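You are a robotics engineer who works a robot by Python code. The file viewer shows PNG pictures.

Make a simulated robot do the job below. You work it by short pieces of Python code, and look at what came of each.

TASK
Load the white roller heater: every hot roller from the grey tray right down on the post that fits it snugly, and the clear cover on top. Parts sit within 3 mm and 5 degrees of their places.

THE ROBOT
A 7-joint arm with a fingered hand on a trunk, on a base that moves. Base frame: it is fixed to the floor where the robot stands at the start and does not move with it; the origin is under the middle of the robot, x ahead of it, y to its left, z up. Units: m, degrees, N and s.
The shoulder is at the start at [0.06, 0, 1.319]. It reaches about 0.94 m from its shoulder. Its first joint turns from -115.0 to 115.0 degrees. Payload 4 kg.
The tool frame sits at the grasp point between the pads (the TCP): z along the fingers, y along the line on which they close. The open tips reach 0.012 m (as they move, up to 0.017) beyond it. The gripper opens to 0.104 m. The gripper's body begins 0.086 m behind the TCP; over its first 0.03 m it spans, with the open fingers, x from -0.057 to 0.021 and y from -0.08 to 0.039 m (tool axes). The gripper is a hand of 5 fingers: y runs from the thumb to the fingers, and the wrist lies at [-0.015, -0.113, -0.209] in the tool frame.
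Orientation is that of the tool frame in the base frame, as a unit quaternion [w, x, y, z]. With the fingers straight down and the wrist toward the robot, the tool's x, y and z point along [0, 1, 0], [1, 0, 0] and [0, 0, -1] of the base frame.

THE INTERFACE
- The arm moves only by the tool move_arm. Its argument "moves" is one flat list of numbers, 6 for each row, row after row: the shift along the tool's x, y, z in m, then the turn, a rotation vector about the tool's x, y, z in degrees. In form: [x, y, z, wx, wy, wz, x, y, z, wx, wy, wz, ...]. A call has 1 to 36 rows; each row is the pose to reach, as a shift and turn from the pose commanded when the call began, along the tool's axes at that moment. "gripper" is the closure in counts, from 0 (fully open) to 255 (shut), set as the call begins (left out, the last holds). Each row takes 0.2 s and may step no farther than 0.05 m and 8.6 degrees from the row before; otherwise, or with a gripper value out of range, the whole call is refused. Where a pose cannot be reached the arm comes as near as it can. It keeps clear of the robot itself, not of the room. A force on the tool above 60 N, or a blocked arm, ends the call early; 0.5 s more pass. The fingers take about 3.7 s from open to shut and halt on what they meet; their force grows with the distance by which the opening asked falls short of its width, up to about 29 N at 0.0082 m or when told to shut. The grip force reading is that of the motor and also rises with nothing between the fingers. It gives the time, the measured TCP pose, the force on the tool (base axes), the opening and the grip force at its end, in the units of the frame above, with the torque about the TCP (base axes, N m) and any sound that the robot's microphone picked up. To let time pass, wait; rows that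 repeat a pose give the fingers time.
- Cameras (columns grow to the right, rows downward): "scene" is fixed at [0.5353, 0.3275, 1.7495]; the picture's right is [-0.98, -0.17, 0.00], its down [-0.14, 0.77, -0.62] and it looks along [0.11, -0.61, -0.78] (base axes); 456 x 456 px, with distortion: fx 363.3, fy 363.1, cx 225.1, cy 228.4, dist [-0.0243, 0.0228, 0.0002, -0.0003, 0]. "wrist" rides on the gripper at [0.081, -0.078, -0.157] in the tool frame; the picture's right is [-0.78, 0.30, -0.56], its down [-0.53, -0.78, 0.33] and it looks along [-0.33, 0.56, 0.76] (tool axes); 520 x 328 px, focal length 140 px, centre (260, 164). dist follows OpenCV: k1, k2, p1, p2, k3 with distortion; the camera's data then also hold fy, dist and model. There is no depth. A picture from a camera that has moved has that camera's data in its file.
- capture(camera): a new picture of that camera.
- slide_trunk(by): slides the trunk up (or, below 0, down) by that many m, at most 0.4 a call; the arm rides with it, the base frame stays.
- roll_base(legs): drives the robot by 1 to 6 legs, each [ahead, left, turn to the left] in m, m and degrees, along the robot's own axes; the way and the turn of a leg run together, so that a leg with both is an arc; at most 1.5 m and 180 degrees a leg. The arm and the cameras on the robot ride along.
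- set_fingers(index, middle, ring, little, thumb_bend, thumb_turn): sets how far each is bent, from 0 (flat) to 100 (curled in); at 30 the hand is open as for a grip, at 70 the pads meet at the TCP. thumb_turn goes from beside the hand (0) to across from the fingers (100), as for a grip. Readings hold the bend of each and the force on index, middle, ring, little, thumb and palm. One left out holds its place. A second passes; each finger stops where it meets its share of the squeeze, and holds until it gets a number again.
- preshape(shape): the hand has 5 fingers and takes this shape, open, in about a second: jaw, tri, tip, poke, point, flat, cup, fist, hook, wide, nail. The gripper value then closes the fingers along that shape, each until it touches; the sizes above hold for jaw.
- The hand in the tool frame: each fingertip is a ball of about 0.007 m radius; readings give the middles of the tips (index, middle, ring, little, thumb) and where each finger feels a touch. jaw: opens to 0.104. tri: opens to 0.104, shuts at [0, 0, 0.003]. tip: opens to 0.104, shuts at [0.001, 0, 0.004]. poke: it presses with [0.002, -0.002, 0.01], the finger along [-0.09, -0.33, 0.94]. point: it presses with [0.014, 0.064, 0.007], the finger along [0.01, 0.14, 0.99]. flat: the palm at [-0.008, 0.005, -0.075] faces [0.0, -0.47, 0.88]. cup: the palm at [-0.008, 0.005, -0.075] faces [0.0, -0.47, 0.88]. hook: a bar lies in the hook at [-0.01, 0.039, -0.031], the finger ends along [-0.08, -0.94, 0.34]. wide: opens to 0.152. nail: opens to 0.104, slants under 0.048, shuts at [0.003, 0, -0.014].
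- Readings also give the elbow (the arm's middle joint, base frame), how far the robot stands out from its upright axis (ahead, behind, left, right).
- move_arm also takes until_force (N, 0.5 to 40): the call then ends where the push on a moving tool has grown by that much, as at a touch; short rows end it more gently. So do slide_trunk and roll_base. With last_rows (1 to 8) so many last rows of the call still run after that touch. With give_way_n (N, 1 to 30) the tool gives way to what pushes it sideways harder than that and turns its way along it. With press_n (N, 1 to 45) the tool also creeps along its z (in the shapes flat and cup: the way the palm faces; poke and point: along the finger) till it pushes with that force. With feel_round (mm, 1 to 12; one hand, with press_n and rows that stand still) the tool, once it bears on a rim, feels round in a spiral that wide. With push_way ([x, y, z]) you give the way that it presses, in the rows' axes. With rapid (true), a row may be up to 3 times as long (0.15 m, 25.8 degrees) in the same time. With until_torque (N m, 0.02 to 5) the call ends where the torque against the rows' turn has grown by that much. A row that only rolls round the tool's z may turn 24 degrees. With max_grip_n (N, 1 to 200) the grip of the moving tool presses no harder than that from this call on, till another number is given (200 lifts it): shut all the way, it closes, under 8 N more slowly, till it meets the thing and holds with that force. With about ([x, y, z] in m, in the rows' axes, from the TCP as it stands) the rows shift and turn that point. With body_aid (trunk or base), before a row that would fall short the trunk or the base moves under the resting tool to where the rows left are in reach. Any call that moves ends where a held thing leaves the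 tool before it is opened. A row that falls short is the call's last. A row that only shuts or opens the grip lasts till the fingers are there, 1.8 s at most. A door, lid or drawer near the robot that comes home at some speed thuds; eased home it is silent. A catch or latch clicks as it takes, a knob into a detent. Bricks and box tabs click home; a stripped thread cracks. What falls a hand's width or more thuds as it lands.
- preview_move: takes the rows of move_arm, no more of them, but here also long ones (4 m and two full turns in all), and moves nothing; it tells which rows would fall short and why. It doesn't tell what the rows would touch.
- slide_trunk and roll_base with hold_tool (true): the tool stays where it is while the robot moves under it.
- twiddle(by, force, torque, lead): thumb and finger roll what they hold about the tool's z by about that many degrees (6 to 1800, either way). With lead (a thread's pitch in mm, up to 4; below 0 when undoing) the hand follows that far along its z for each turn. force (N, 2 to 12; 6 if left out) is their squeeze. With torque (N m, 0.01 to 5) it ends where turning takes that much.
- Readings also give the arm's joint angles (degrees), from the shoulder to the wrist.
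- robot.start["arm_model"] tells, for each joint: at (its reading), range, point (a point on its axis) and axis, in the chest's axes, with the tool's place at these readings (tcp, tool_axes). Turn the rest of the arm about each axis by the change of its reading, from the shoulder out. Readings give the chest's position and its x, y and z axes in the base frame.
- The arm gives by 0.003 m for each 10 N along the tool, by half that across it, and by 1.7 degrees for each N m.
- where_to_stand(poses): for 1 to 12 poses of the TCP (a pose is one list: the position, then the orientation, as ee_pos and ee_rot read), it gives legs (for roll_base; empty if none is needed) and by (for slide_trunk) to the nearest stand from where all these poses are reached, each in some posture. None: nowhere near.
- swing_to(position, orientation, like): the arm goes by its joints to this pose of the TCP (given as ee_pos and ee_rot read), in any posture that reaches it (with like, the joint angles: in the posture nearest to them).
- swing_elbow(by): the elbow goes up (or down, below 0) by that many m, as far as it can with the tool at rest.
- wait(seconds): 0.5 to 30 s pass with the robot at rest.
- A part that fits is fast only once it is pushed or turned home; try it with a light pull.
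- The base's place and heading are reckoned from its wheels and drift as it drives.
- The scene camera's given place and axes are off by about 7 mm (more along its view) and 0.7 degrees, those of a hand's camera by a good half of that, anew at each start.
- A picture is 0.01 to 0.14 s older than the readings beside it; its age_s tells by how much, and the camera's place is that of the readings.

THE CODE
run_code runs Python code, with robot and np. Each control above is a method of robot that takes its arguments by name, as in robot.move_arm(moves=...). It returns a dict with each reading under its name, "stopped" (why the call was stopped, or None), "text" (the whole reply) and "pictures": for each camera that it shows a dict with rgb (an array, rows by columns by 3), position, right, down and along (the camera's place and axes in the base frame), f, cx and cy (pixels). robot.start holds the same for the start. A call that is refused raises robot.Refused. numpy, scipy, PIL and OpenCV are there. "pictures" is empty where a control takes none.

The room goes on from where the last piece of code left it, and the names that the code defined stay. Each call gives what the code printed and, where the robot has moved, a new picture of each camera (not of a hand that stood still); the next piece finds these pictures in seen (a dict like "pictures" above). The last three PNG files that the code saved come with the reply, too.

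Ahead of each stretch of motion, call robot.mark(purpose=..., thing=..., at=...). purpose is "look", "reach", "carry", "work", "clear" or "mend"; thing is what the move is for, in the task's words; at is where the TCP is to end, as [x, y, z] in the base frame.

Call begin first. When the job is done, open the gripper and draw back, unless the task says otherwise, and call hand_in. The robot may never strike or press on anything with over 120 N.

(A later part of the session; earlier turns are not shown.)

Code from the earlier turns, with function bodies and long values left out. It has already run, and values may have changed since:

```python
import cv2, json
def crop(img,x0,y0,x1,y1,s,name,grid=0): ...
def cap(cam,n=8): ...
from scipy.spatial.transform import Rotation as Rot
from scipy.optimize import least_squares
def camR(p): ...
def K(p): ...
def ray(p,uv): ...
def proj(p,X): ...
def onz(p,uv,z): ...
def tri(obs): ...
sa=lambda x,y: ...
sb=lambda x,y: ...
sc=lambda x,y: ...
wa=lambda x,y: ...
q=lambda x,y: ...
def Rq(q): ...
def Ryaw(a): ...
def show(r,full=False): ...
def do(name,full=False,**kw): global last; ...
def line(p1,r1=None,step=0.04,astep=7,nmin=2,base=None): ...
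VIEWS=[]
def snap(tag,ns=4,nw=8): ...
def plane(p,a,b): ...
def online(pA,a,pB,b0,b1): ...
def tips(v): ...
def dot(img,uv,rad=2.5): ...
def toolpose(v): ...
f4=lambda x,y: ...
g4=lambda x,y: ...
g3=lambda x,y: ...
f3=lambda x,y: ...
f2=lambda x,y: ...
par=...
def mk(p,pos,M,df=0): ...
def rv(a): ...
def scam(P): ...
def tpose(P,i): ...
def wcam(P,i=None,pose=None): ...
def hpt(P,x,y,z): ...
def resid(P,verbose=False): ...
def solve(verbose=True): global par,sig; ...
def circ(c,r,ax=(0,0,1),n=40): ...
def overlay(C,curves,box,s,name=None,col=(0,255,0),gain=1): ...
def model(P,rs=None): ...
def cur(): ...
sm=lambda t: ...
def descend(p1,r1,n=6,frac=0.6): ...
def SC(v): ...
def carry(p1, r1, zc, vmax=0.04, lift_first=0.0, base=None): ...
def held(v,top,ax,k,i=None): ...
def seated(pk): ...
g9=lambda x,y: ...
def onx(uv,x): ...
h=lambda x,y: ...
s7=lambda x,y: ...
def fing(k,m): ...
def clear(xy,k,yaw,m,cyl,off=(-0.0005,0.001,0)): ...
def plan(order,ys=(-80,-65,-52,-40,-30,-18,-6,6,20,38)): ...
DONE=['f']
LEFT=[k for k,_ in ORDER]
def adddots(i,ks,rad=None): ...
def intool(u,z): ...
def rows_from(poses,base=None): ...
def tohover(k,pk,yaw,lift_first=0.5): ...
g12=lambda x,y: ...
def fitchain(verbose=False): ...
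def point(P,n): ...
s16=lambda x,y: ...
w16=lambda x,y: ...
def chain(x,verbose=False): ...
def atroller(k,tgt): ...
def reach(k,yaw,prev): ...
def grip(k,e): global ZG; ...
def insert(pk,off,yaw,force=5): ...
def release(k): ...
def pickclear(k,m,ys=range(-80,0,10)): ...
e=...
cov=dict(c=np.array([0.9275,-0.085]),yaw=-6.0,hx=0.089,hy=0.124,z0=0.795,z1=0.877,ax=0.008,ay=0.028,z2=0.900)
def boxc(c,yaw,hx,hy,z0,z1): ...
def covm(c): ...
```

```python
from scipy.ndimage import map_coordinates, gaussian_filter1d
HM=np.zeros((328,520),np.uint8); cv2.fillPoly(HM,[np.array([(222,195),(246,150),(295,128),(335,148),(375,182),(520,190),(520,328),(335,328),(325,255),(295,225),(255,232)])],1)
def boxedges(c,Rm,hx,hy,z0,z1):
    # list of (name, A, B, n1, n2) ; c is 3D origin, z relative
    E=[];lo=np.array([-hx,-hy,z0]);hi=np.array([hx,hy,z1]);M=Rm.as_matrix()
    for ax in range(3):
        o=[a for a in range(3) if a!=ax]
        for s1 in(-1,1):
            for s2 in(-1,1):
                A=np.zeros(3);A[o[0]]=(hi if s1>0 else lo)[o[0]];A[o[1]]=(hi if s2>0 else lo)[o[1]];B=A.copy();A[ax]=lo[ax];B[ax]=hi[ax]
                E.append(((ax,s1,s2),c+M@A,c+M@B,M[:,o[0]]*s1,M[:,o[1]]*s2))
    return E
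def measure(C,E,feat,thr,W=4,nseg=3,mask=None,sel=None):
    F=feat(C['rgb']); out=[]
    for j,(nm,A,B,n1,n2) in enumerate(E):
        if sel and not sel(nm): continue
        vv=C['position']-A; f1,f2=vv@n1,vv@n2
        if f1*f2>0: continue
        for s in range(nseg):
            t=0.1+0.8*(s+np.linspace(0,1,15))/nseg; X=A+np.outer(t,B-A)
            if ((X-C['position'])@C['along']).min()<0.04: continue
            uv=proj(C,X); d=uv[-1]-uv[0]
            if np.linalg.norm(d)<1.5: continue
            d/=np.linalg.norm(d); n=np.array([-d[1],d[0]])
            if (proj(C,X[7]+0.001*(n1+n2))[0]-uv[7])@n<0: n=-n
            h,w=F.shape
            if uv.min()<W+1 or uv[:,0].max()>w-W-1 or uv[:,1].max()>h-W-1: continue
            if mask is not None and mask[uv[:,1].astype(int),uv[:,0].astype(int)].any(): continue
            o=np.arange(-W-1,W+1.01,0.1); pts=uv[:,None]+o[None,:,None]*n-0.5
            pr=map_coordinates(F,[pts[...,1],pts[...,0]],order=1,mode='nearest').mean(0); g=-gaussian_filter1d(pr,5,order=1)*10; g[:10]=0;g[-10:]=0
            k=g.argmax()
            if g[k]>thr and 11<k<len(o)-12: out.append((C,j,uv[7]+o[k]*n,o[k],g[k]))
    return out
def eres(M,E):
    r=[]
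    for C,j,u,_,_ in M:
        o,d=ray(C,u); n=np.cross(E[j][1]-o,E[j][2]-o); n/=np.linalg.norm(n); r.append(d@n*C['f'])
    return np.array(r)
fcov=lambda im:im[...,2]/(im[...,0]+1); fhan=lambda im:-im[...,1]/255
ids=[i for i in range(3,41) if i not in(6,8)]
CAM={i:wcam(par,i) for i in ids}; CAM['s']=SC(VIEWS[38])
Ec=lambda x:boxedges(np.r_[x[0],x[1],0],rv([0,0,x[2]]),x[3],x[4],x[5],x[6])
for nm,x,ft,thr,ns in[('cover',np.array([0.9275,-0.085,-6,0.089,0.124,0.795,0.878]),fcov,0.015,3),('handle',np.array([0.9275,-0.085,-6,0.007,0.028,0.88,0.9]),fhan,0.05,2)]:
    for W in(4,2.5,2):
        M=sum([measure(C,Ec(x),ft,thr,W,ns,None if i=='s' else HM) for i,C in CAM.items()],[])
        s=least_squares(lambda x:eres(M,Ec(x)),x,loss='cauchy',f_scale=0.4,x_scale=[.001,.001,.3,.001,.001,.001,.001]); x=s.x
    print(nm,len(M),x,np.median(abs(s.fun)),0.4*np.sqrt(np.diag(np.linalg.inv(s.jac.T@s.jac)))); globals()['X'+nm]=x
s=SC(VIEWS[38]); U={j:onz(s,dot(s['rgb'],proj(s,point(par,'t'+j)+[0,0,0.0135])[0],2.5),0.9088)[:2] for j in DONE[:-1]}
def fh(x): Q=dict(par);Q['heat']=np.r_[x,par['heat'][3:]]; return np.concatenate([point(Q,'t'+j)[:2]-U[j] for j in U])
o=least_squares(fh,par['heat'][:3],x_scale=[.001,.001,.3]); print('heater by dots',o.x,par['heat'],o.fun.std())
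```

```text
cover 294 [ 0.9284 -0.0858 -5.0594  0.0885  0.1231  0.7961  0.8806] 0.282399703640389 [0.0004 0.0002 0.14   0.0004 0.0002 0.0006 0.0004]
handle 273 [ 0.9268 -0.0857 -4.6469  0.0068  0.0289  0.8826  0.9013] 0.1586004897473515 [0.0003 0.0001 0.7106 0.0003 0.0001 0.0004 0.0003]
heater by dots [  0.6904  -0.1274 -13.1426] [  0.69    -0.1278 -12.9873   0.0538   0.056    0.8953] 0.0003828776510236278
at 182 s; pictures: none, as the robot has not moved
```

```python
print('rail',online(scam(par),q(100,548),wcam(par,7),(420,0),(487,161)),online(scam(par),q(100,548),wcam(par,3),(386,0),(463,146)))
R=Ryaw(-5.0); GH=np.array([-0.0005,0.0003,0]); tgt=np.array([0.9272,-0.0857,0.896])-R.apply(GH)
from scipy.interpolate import PchipInterpolator as PI
p0,r0=fitchain(); d=(R*r0.inv()).as_rotvec(); Ta=10.5; ta=2.4; T=ta+Ta+2.5; n=16
zf=PI([-1,0,ta,ta+1.5,ta+0.5*Ta,ta+Ta-0.3,T,T+1],[p0[2],p0[2],p0[2]+0.034,0.947,0.947,0.926,tgt[2],tgt[2]])
path=[(np.r_[p0[:2]+(tgt-p0)[:2]*sm((t-ta)/Ta),zf(t)],Rot.from_rotvec(d*sm((t-ta)/Ta))*r0) for t in np.arange(1,n+1)/n*T]
rows=rows_from(path); pv=robot.preview_move(moves=rows)['text']; print(pv)
assert pv.startswith('every row')
robot.mark(purpose='reach',thing='clear cover',at=tgt.tolist())
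r=do('move_arm',moves=rows,gripper=178,full=True)
v=snap('at cover',8,12); i=len(VIEWS)-1
cov=dict(c=np.array([0.9275,-0.0857]),yaw=-5.05,hx=0.0895,hy=0.1245,z0=0.7955,z1=0.881,ax=0.007,ay=0.029,z2=0.901)
overlay(wcam(par,i),covm(cov),(200,130,320,240),8,'a.png')
overlay(wcam(par,i),covm(cov),(0,0,520,328),2.5,'b.png')
overlay(SC(v),covm(cov),(45,230,265,375),5.5,'c.png');
```

```text
rail [ 0.997  -0.0712  1.1719] [ 0.9955 -0.07    1.1738]
every row is in reach
fingertips at the last pose, as now bent (base frame): [[0.948, -0.079, 0.892], [0.946, -0.096, 0.892], [0.919, -0.11, 0.954], [0.916, -0.121, 0.961], [0.906, -0.083, 0.893]]
{'stopped': None, 'time_s': 185.2, 'ee_pos': [0.9269, -0.087, 0.8954], 'contact_force': [-0.5, -0.2, -0.3], 'wrist_torque': [-0.01, 0.02, 0.0], 'grip_width': 0.0303, 'finger_force': 0.0, 'finger forces': [0.0, 0.1, 0.0, 0.0, 0.0, 0.0]} rot [-5.03 -0.08  0.08]
time_s: 185.2
ee_pos: [0.9269, -0.087, 0.8954]
ee_rot: [0.0, 0.737, 0.675, 0.001]
contact_force: [-0.5, -0.2, -0.3]
wrist_torque: [-0.01, 0.02, 0.0]
grip_width: 0.0303
finger_force: 0.0
shape: tri
bend: [58.0, 58.0, 95.0, 96.0, 58.0, 100.0]
finger forces: [0.0, 0.1, 0.0, 0.0, 0.0, 0.0]
fingertips: [[0.0081, 0.022, 0.004], [-0.0082, 0.0231, 0.004], [-0.0256, -0.0073, -0.0553], [-0.0368, -0.0092, -0.0614], [-0.0001, -0.0233, 0.0028]]
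joint angles: [26.8, 66.1, 38.6, 75.0, 96.4, -24.9, -122.5]
elbow: [0.5459, -0.1946, 1.3124]
joints allow a turn about the tool's z of: [100.0, -20.0]
trunk travel left (down, up): [-0.749, 0.241]
robot x, y, heading: [0.1987, -0.0487, 0.0]
stands out: [0.787, 0.276, 0.276, 0.276]
chest position: [0.203, -0.0488, 1.168]
chest axes: [[1.0, -0.002, -0.0022], [0.002, 1.0, -0.0001], [0.0022, 0.0001, 1.0]]
at 185 s; pictures: scene, wrist, a.png, b.png, c.png
```

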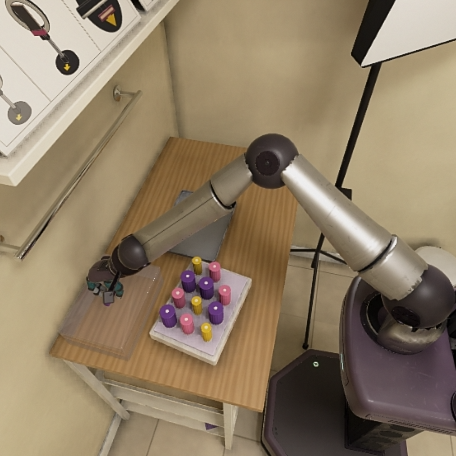

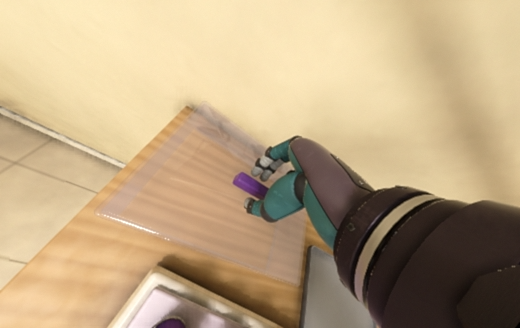

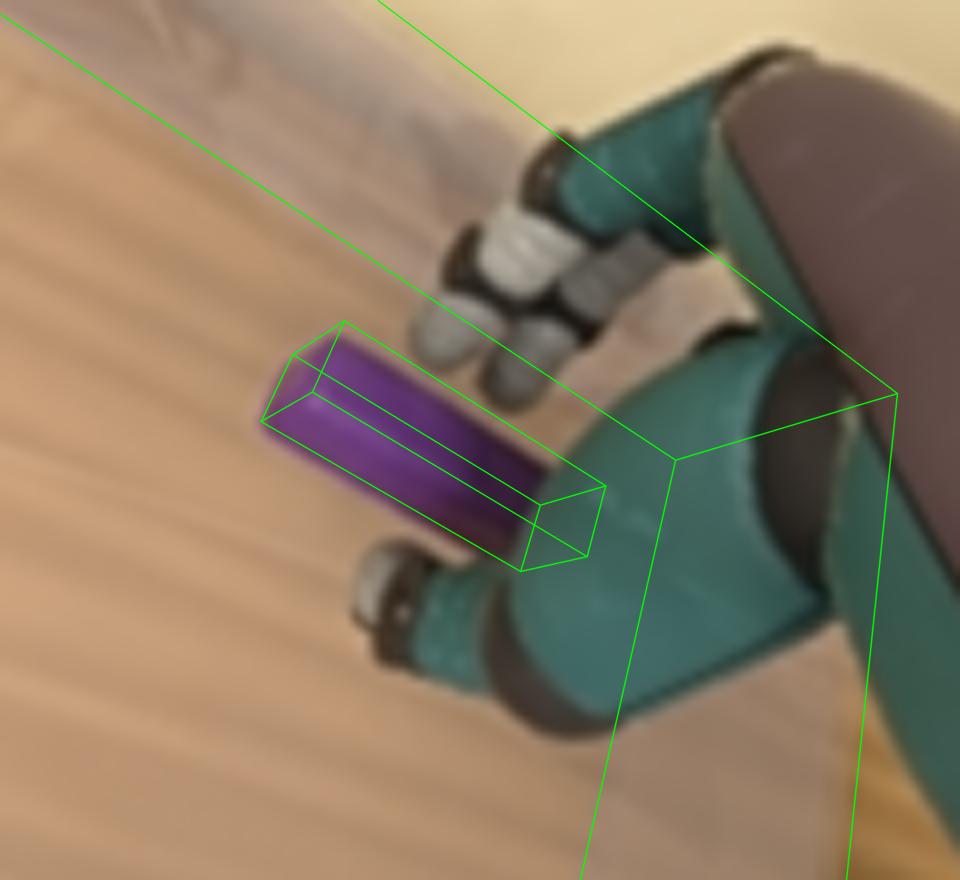

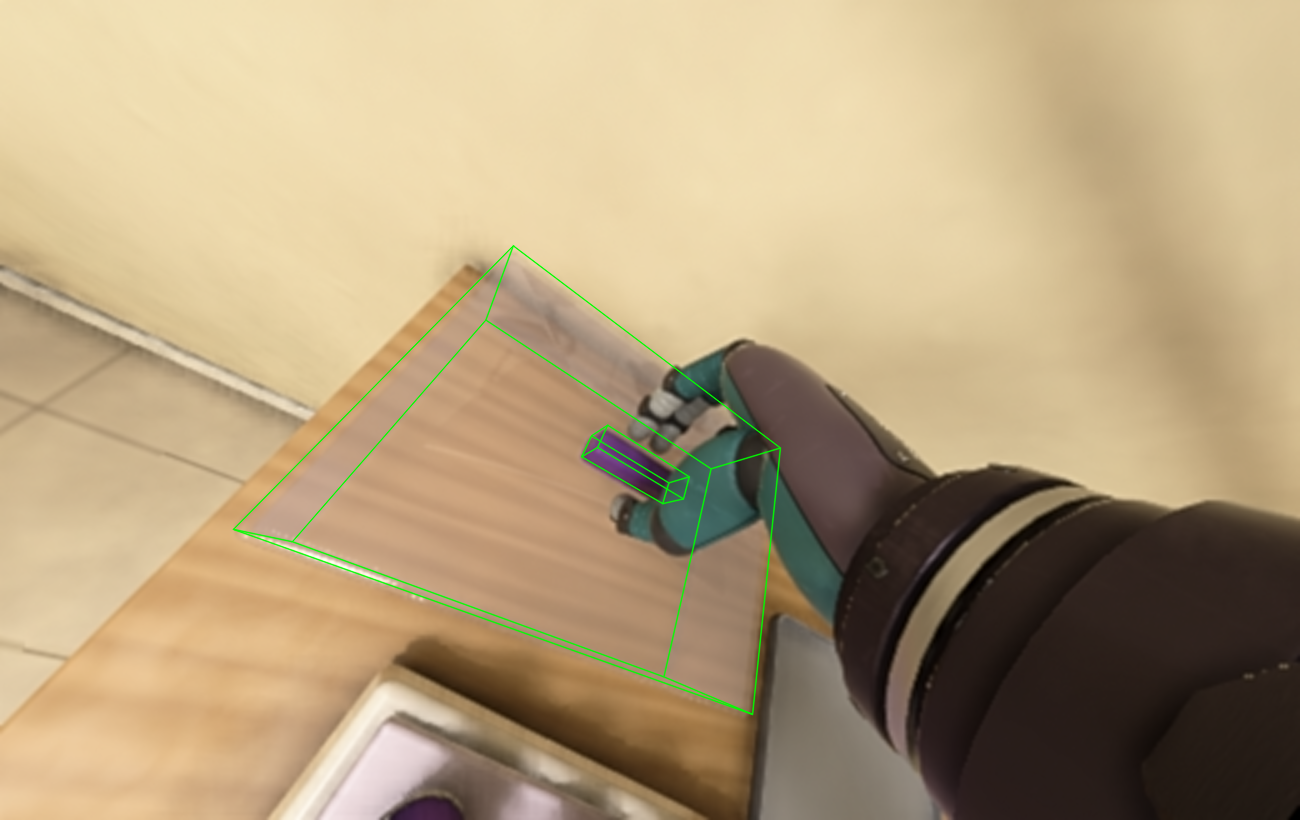

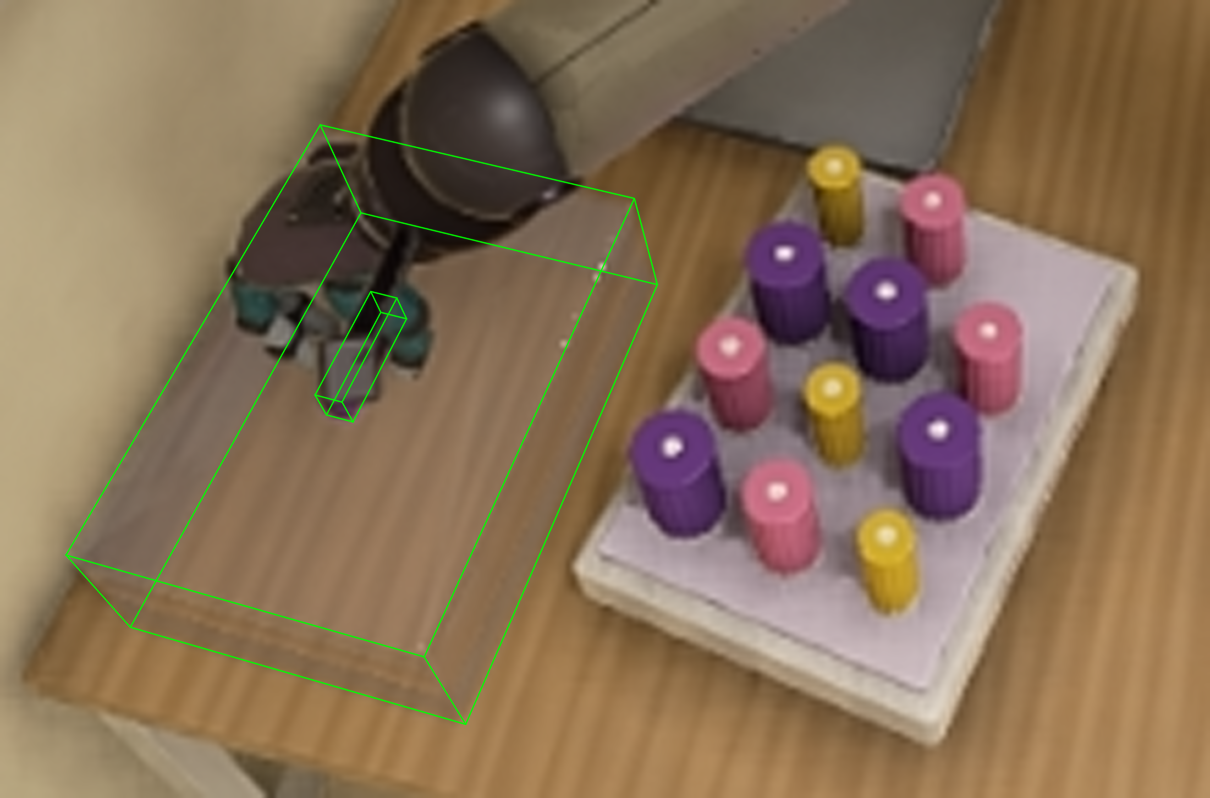

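```python
vA=VIEWS[-1]; iA=len(VIEWS)-1
s=SC(vA); print('seated dots, px off:',{j:(dot(s['rgb'],proj(s,point(par,'t'+j)+[0,0,0.0135])[0],2.5)-proj(s,point(par,'t'+j)+[0,0,0.0135])[0]).round(1).tolist() for j in DONE})
r=do('move_arm',moves=[0.0012,0,0,0,0,0]*6,gripper=255,max_grip_n=25,full=True)
vB=snap('grip cover',8,12); iB=len(VIEWS)-1
overlay(wcam(par,iB),covm(cov),(200,130,320,240),8,'a.png')
overlay(wcam(par,iA),[],(80,85,330,328),4.8,'b.png');
overlay(wcam(par,iB),[],(80,85,330,328),4.8,'c.png');
```

```text
seated dots, px off: {'f': [-0.2, -0.1], 'b': [-0.1, -0.1], 'c': [-0.2, 0.0], 'a': [-0.3, 0.2], 'd': [0.2, 0.1], 'e': [0.0, 0.3], 'g': [-0.3, 0.1], 'i': [-0.2, -0.0], 'j': [-0.3, 0.2], 'h': [-0.2, 0.3], 'k': [-0.2, 0.2]}
{'stopped': None, 'time_s': 187.0, 'ee_pos': [0.9273, -0.0852, 0.8962], 'contact_force': [-0.3, 1.1, 0.5], 'wrist_torque': [0.02, -0.07, -0.02], 'grip_width': 0.0086, 'finger_force': 25.5, 'finger forces': [12.4, 10.6, 0.0, 0.0, 23.5, 0.0]} rot [-5.03 -0.08  0.08]
time_s: 187.0
ee_pos: [0.9273, -0.0852, 0.8962]
ee_rot: [0.0, 0.737, 0.675, 0.001]
contact_force: [-0.3, 1.1, 0.5]
mean force: [0.29, 0.11, -0.06]
wrist_torque: [0.02, -0.07, -0.02]
grip_width: 0.0086
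finger_force: 25.5
shape: tri
bend: [68.0, 68.0, 98.0, 100.0, 65.0, 100.0]
finger forces: [12.4, 10.6, 0.0, 0.0, 23.5, 0.0]
fingertips: [[0.0075, 0.0095, 0.0043], [-0.0092, 0.0104, 0.0019], [-0.0247, -0.007, -0.0604], [-0.036, -0.0071, -0.0656], [-0.0011, -0.0148, 0.0032]]
touch: [[0.0069, 0.0063, 0.0035], [-0.009, 0.0056, 0.0036], -, -, [-0.0004, -0.0095, 0.0039]]
joint angles: [26.7, 66.0, 38.5, 75.1, 96.2, -24.8, -122.1]
elbow: [0.5482, -0.1923, 1.3105]
joints allow a turn about the tool's z of: [100.0, -20.0]
trunk travel left (down, up): [-0.749, 0.241]
robot x, y, heading: [0.1987, -0.0487, 0.0]
stands out: [0.777, 0.276, 0.276, 0.276]
chest position: [0.2029, -0.0487, 1.168]
chest axes: [[1.0, -0.0018, -0.0021], [0.0018, 1.0, -0.0002], [0.0021, 0.0002, 1.0]]
at 187 s; pictures: scene, wrist, a.png, b.png, c.png
```

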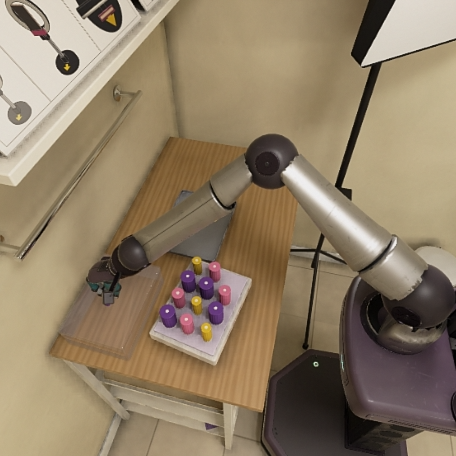

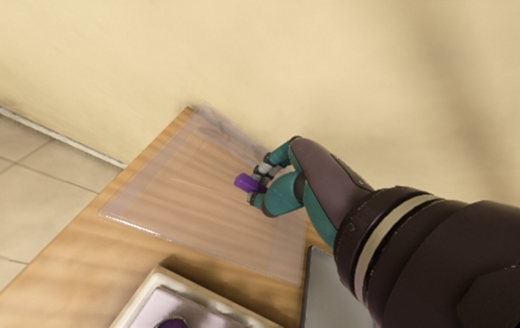

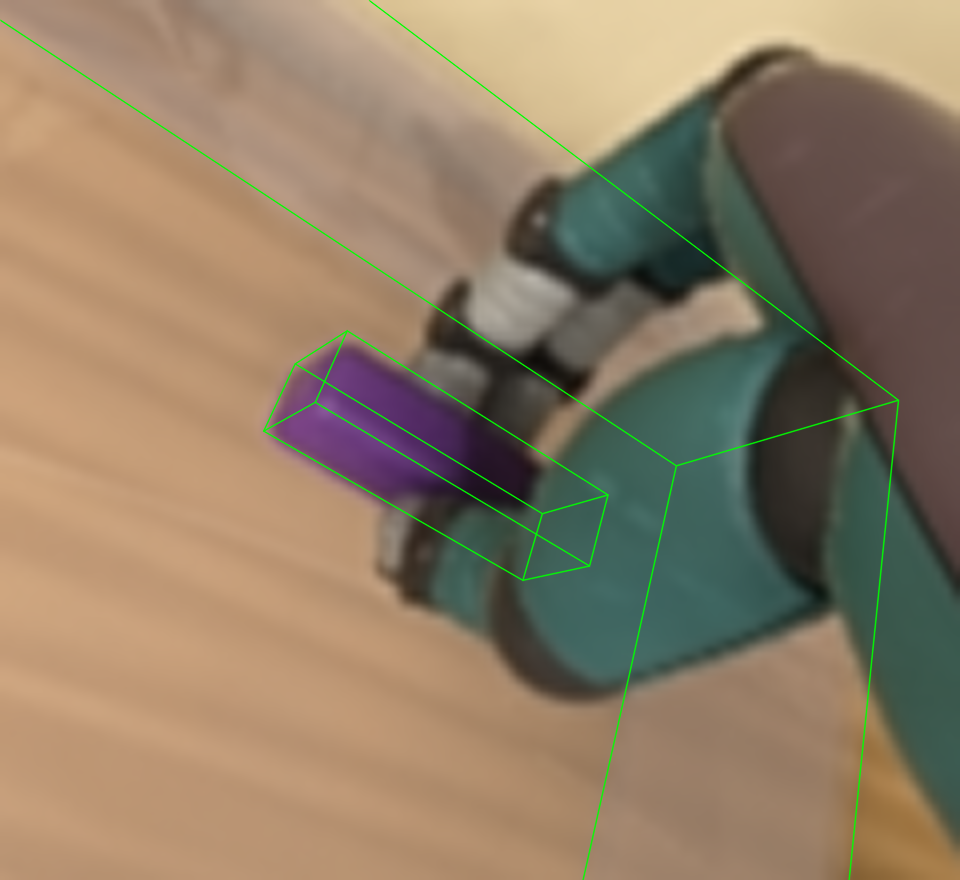

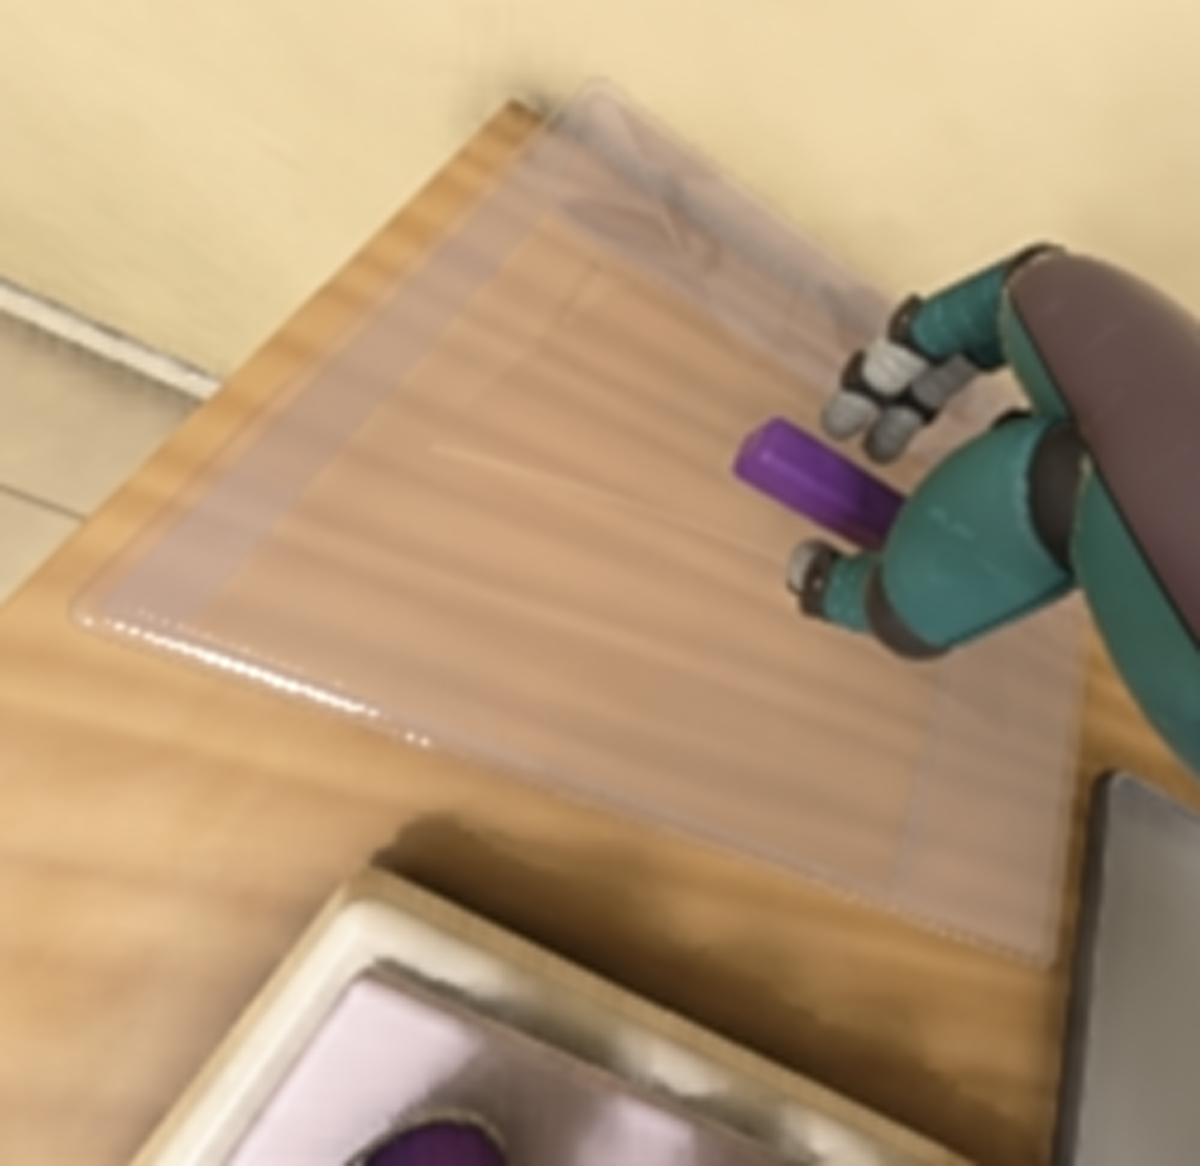

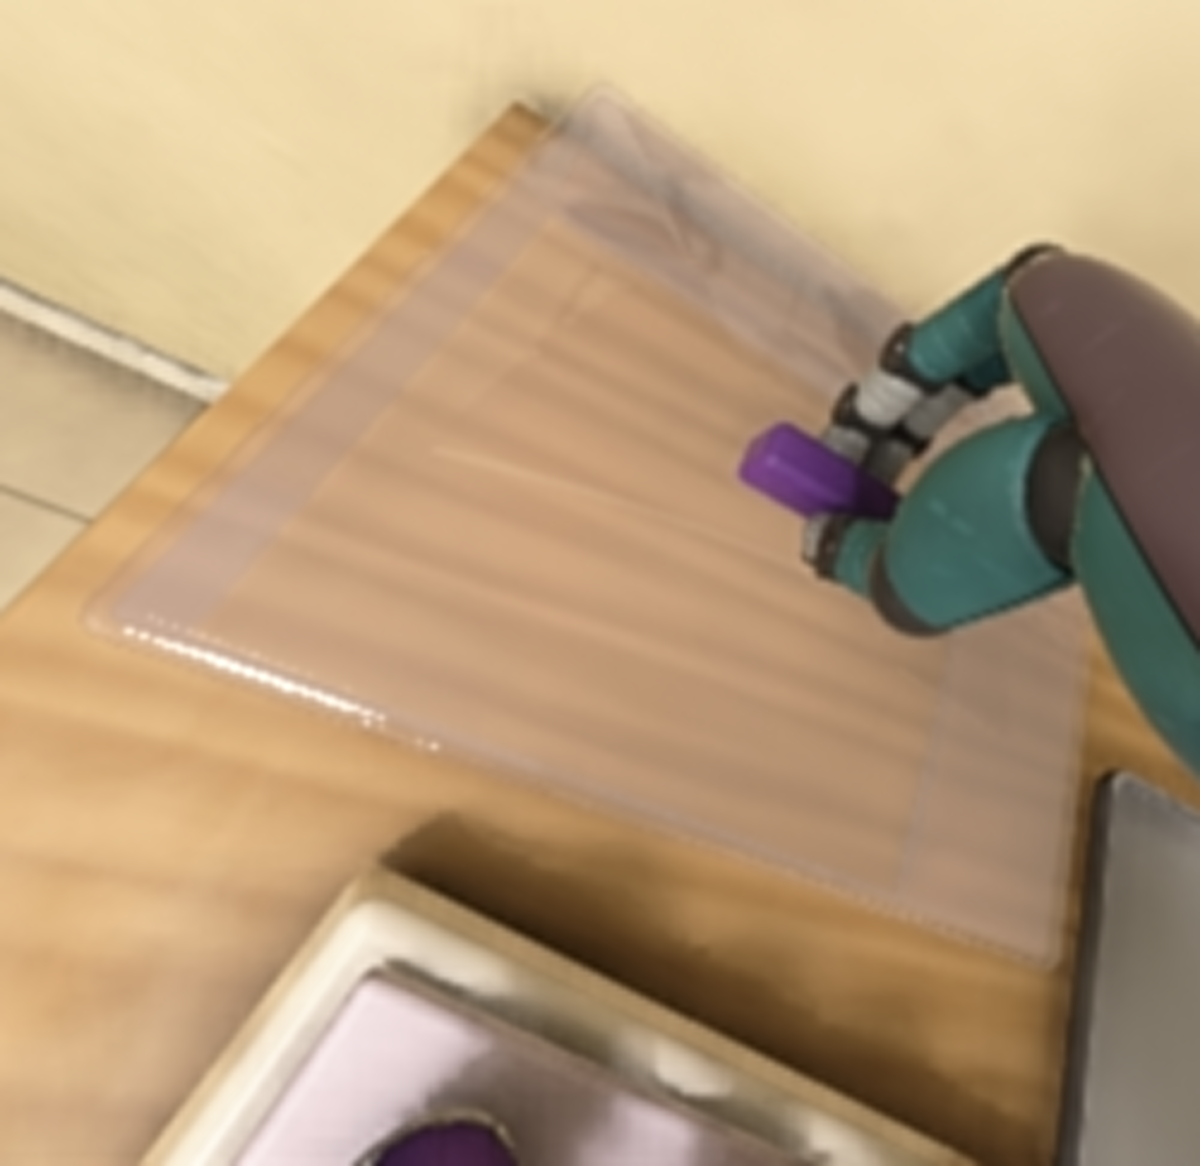

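```python
pB,rB=tpose(par,iB); COFF=rB.inv().apply(np.array([0.927,-0.0857,pB[2]])-pB); print(COFF,pB)
HC=np.array([0.6902,-0.1276]); HY=-13.06
R=Ryaw(HY); tgt=np.r_[HC,1.022]-R.apply(COFF)
path=carry(tgt,R,1.034,vmax=0.032,lift_first=0.62,base=fitchain()); print(np.array([p for p,_ in path]))
for p,_ in path: assert p[0]-0.095>0.79 or p[2]>1.02
robot.mark(purpose='carry',thing='clear cover',at=[tgt[0],tgt[1],0.938])
r=do('move_arm',moves=rows_from(path),full=True)
vC=snap('cover above',8,12); iC=len(VIEWS)-1
cov.update(c=np.array([0.927,-0.0857]),hx=0.0905,hy=0.1255)
def covheld(i):
    p,r=tpose(par,i); return [p+r.apply(rB.inv().apply(X-pB)) for X in covm(cov)]
overlay(wcam(par,iC),[],(80,85,330,328),4.8,'a.png')
overlay(SC(vC),covheld(iC),(120,200,280,375),6,'b.png');
```

```text
[-0.0003 -0.0007 -0.    ] [ 0.9278 -0.0854  0.8947]
[[ 0.9276 -0.0852  0.903 ]
 [ 0.9276 -0.0852  0.9235]
 [ 0.9276 -0.0852  0.9513]
 [ 0.9276 -0.0852  0.9814]
 [ 0.925  -0.0857  1.0086]
 [ 0.914  -0.0876  1.0278]
 [ 0.8958 -0.0909  1.034 ]
 [ 0.8722 -0.0951  1.034 ]
 [ 0.8449 -0.1     1.034 ]
 [ 0.8155 -0.1052  1.034 ]
 [ 0.7858 -0.1105  1.034 ]
 [ 0.7574 -0.1156  1.034 ]
 [ 0.7321 -0.1201  1.034 ]
 [ 0.7115 -0.1238  1.034 ]
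 [ 0.6972 -0.1263  1.034 ]
 [ 0.6911 -0.1274  1.0322]
 [ 0.691  -0.1275  1.0259]
 [ 0.691  -0.1275  1.022 ]]
{'stopped': None, 'time_s': 191.0, 'ee_pos': [0.6908, -0.1261, 1.0231], 'contact_force': [0.3, 0.7, -3.1], 'wrist_torque': [0.02, 0.0, -0.01], 'grip_width': 0.0082, 'finger_force': 24.9, 'finger forces': [12.2, 11.3, 0.0, 0.1, 23.6, 0.1]} rot [-13.07   0.    -0.  ]
time_s: 191.0
ee_pos: [0.6908, -0.1261, 1.0231]
ee_rot: [0.0, 0.783, 0.622, 0.0]
contact_force: [0.3, 0.7, -3.1]
wrist_torque: [0.02, 0.0, -0.01]
grip_width: 0.0082
finger_force: 24.9
shape: tri
bend: [67.0, 68.0, 100.0, 100.0, 65.0, 100.0]
finger forces: [12.2, 11.3, 0.0, 0.1, 23.6, 0.1]
fingertips: [[0.0075, 0.0095, 0.0043], [-0.0092, 0.0104, 0.0019], [-0.0248, -0.0038, -0.0654], [-0.0369, -0.006, -0.0699], [-0.0008, -0.0138, 0.0033]]
touch: [[0.0073, 0.0051, 0.0038], [-0.0086, 0.0065, 0.003], -, -, [-0.001, -0.01, 0.0031]]
joint angles: [51.4, 22.2, 44.8, 124.2, 95.1, -14.7, -101.4]
elbow: [0.3441, -0.1527, 1.4904]
joints allow a turn about the tool's z of: [340.0, 0.0]
trunk travel left (down, up): [-0.749, 0.241]
robot x, y, heading: [0.1987, -0.0487, 0.0]
stands out: [0.539, 0.276, 0.276, 0.276]
chest position: [0.2028, -0.0493, 1.1677]
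chest axes: [[1.0, -0.002, -0.0012], [0.002, 1.0, -0.0001], [0.0012, 0.0001, 1.0]]
at 191 s; pictures: scene, wrist, a.png, b.png
```

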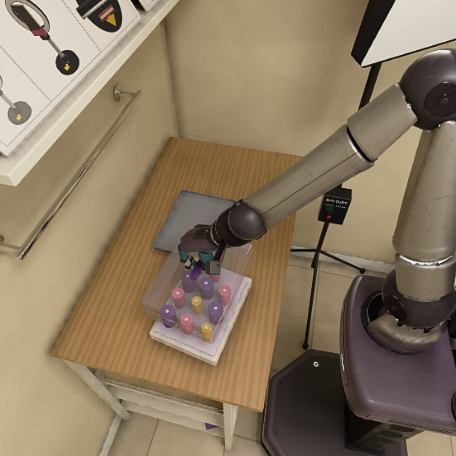

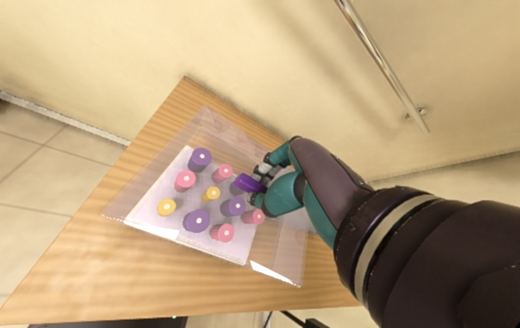

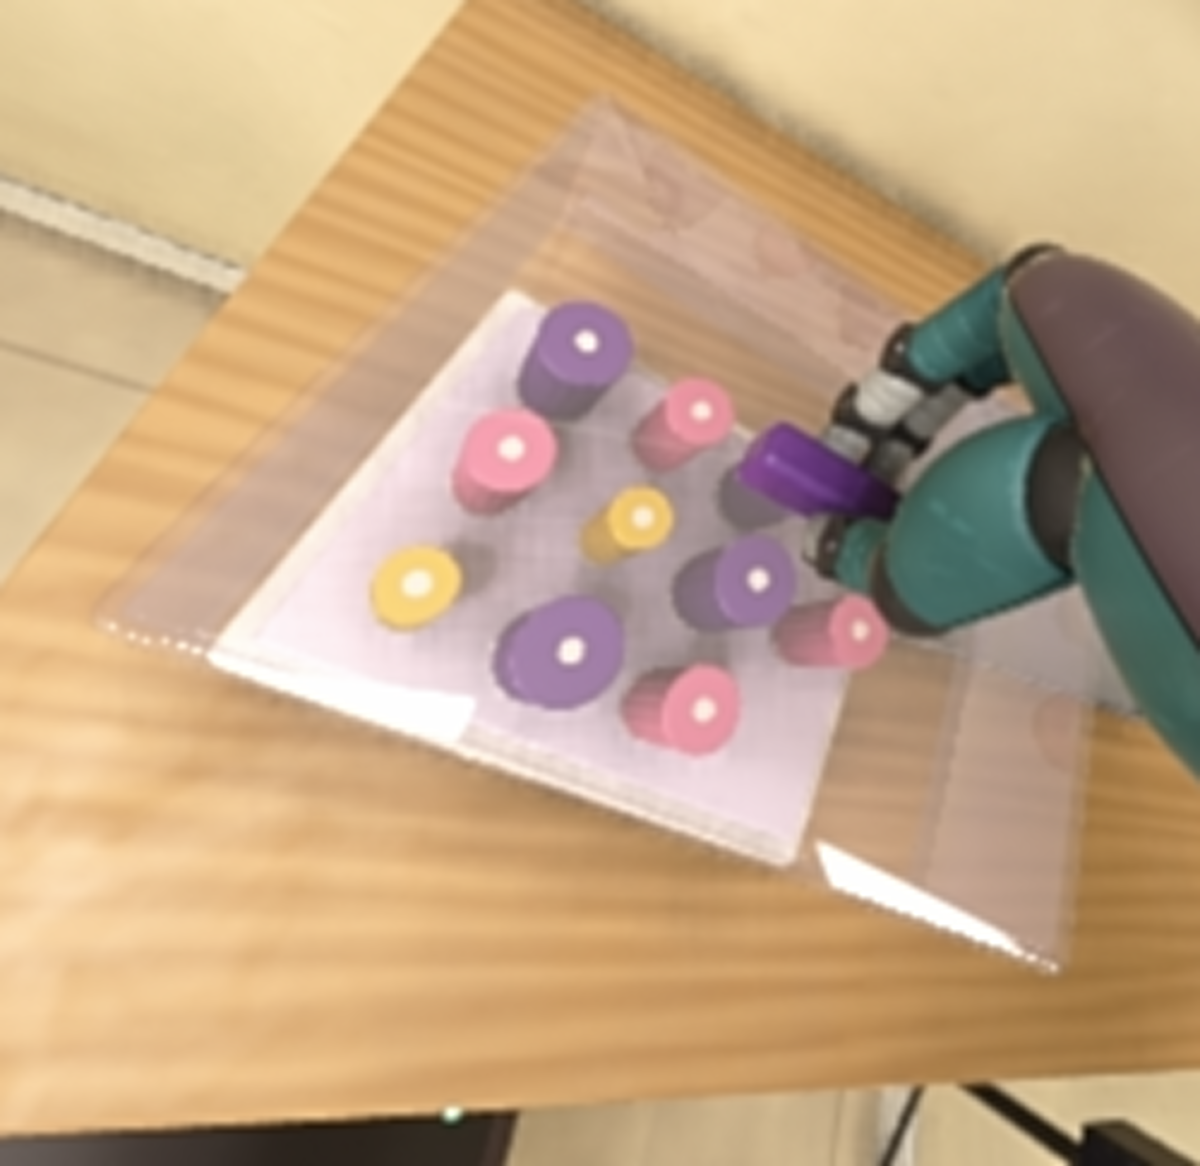

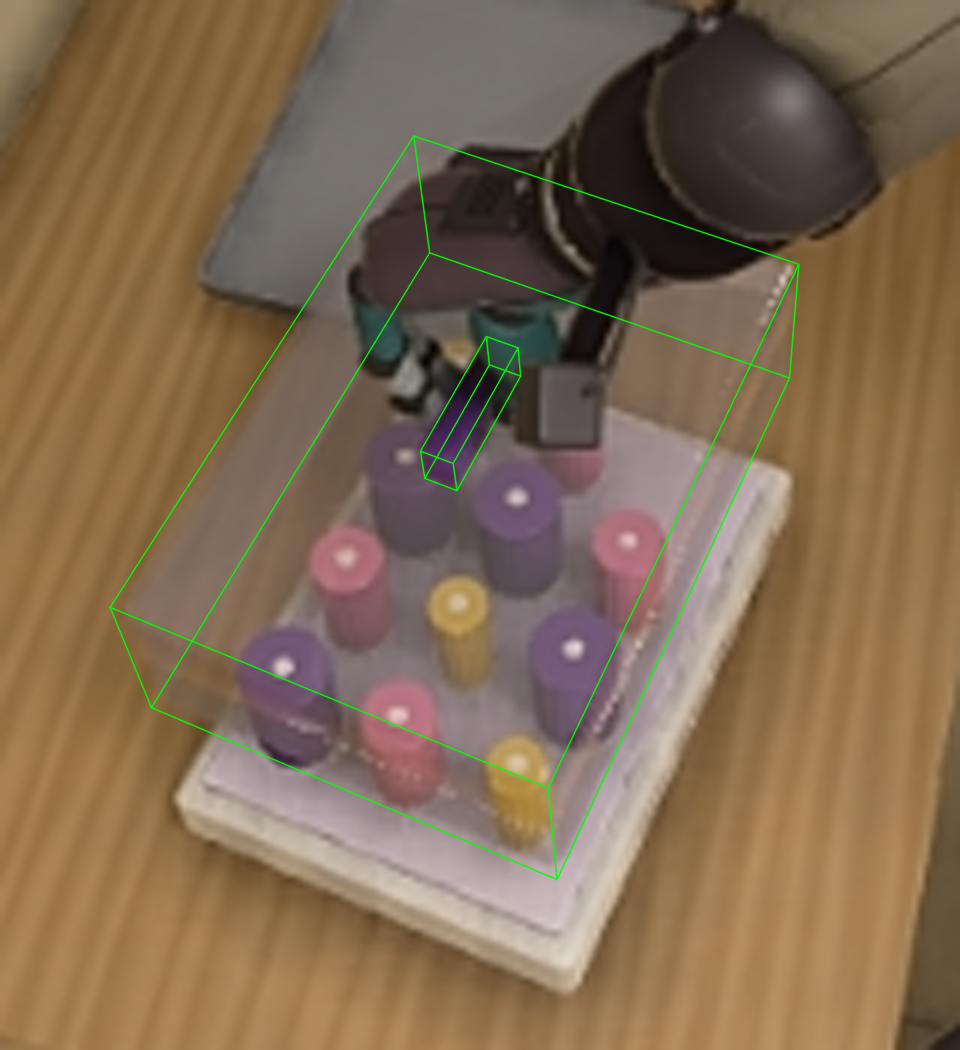

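```python
def enh(C,lo=0.38,hi=1.0):
    D=dict(C); f=fcov(C['rgb']); D['rgb']=np.repeat(((f-lo)/(hi-lo)*255)[...,None],3,2); return D
overlay(enh(wcam(par,iB)),[],(90,90,320,300),5.5,'a.png')
overlay(enh(wcam(par,iC)),[],(90,90,320,300),5.5,'b.png')
overlay(enh(SC(vC)),[],(120,200,280,375),6,'c.png');
```

```text
at 191 s; pictures: a.png, b.png, c.png
```

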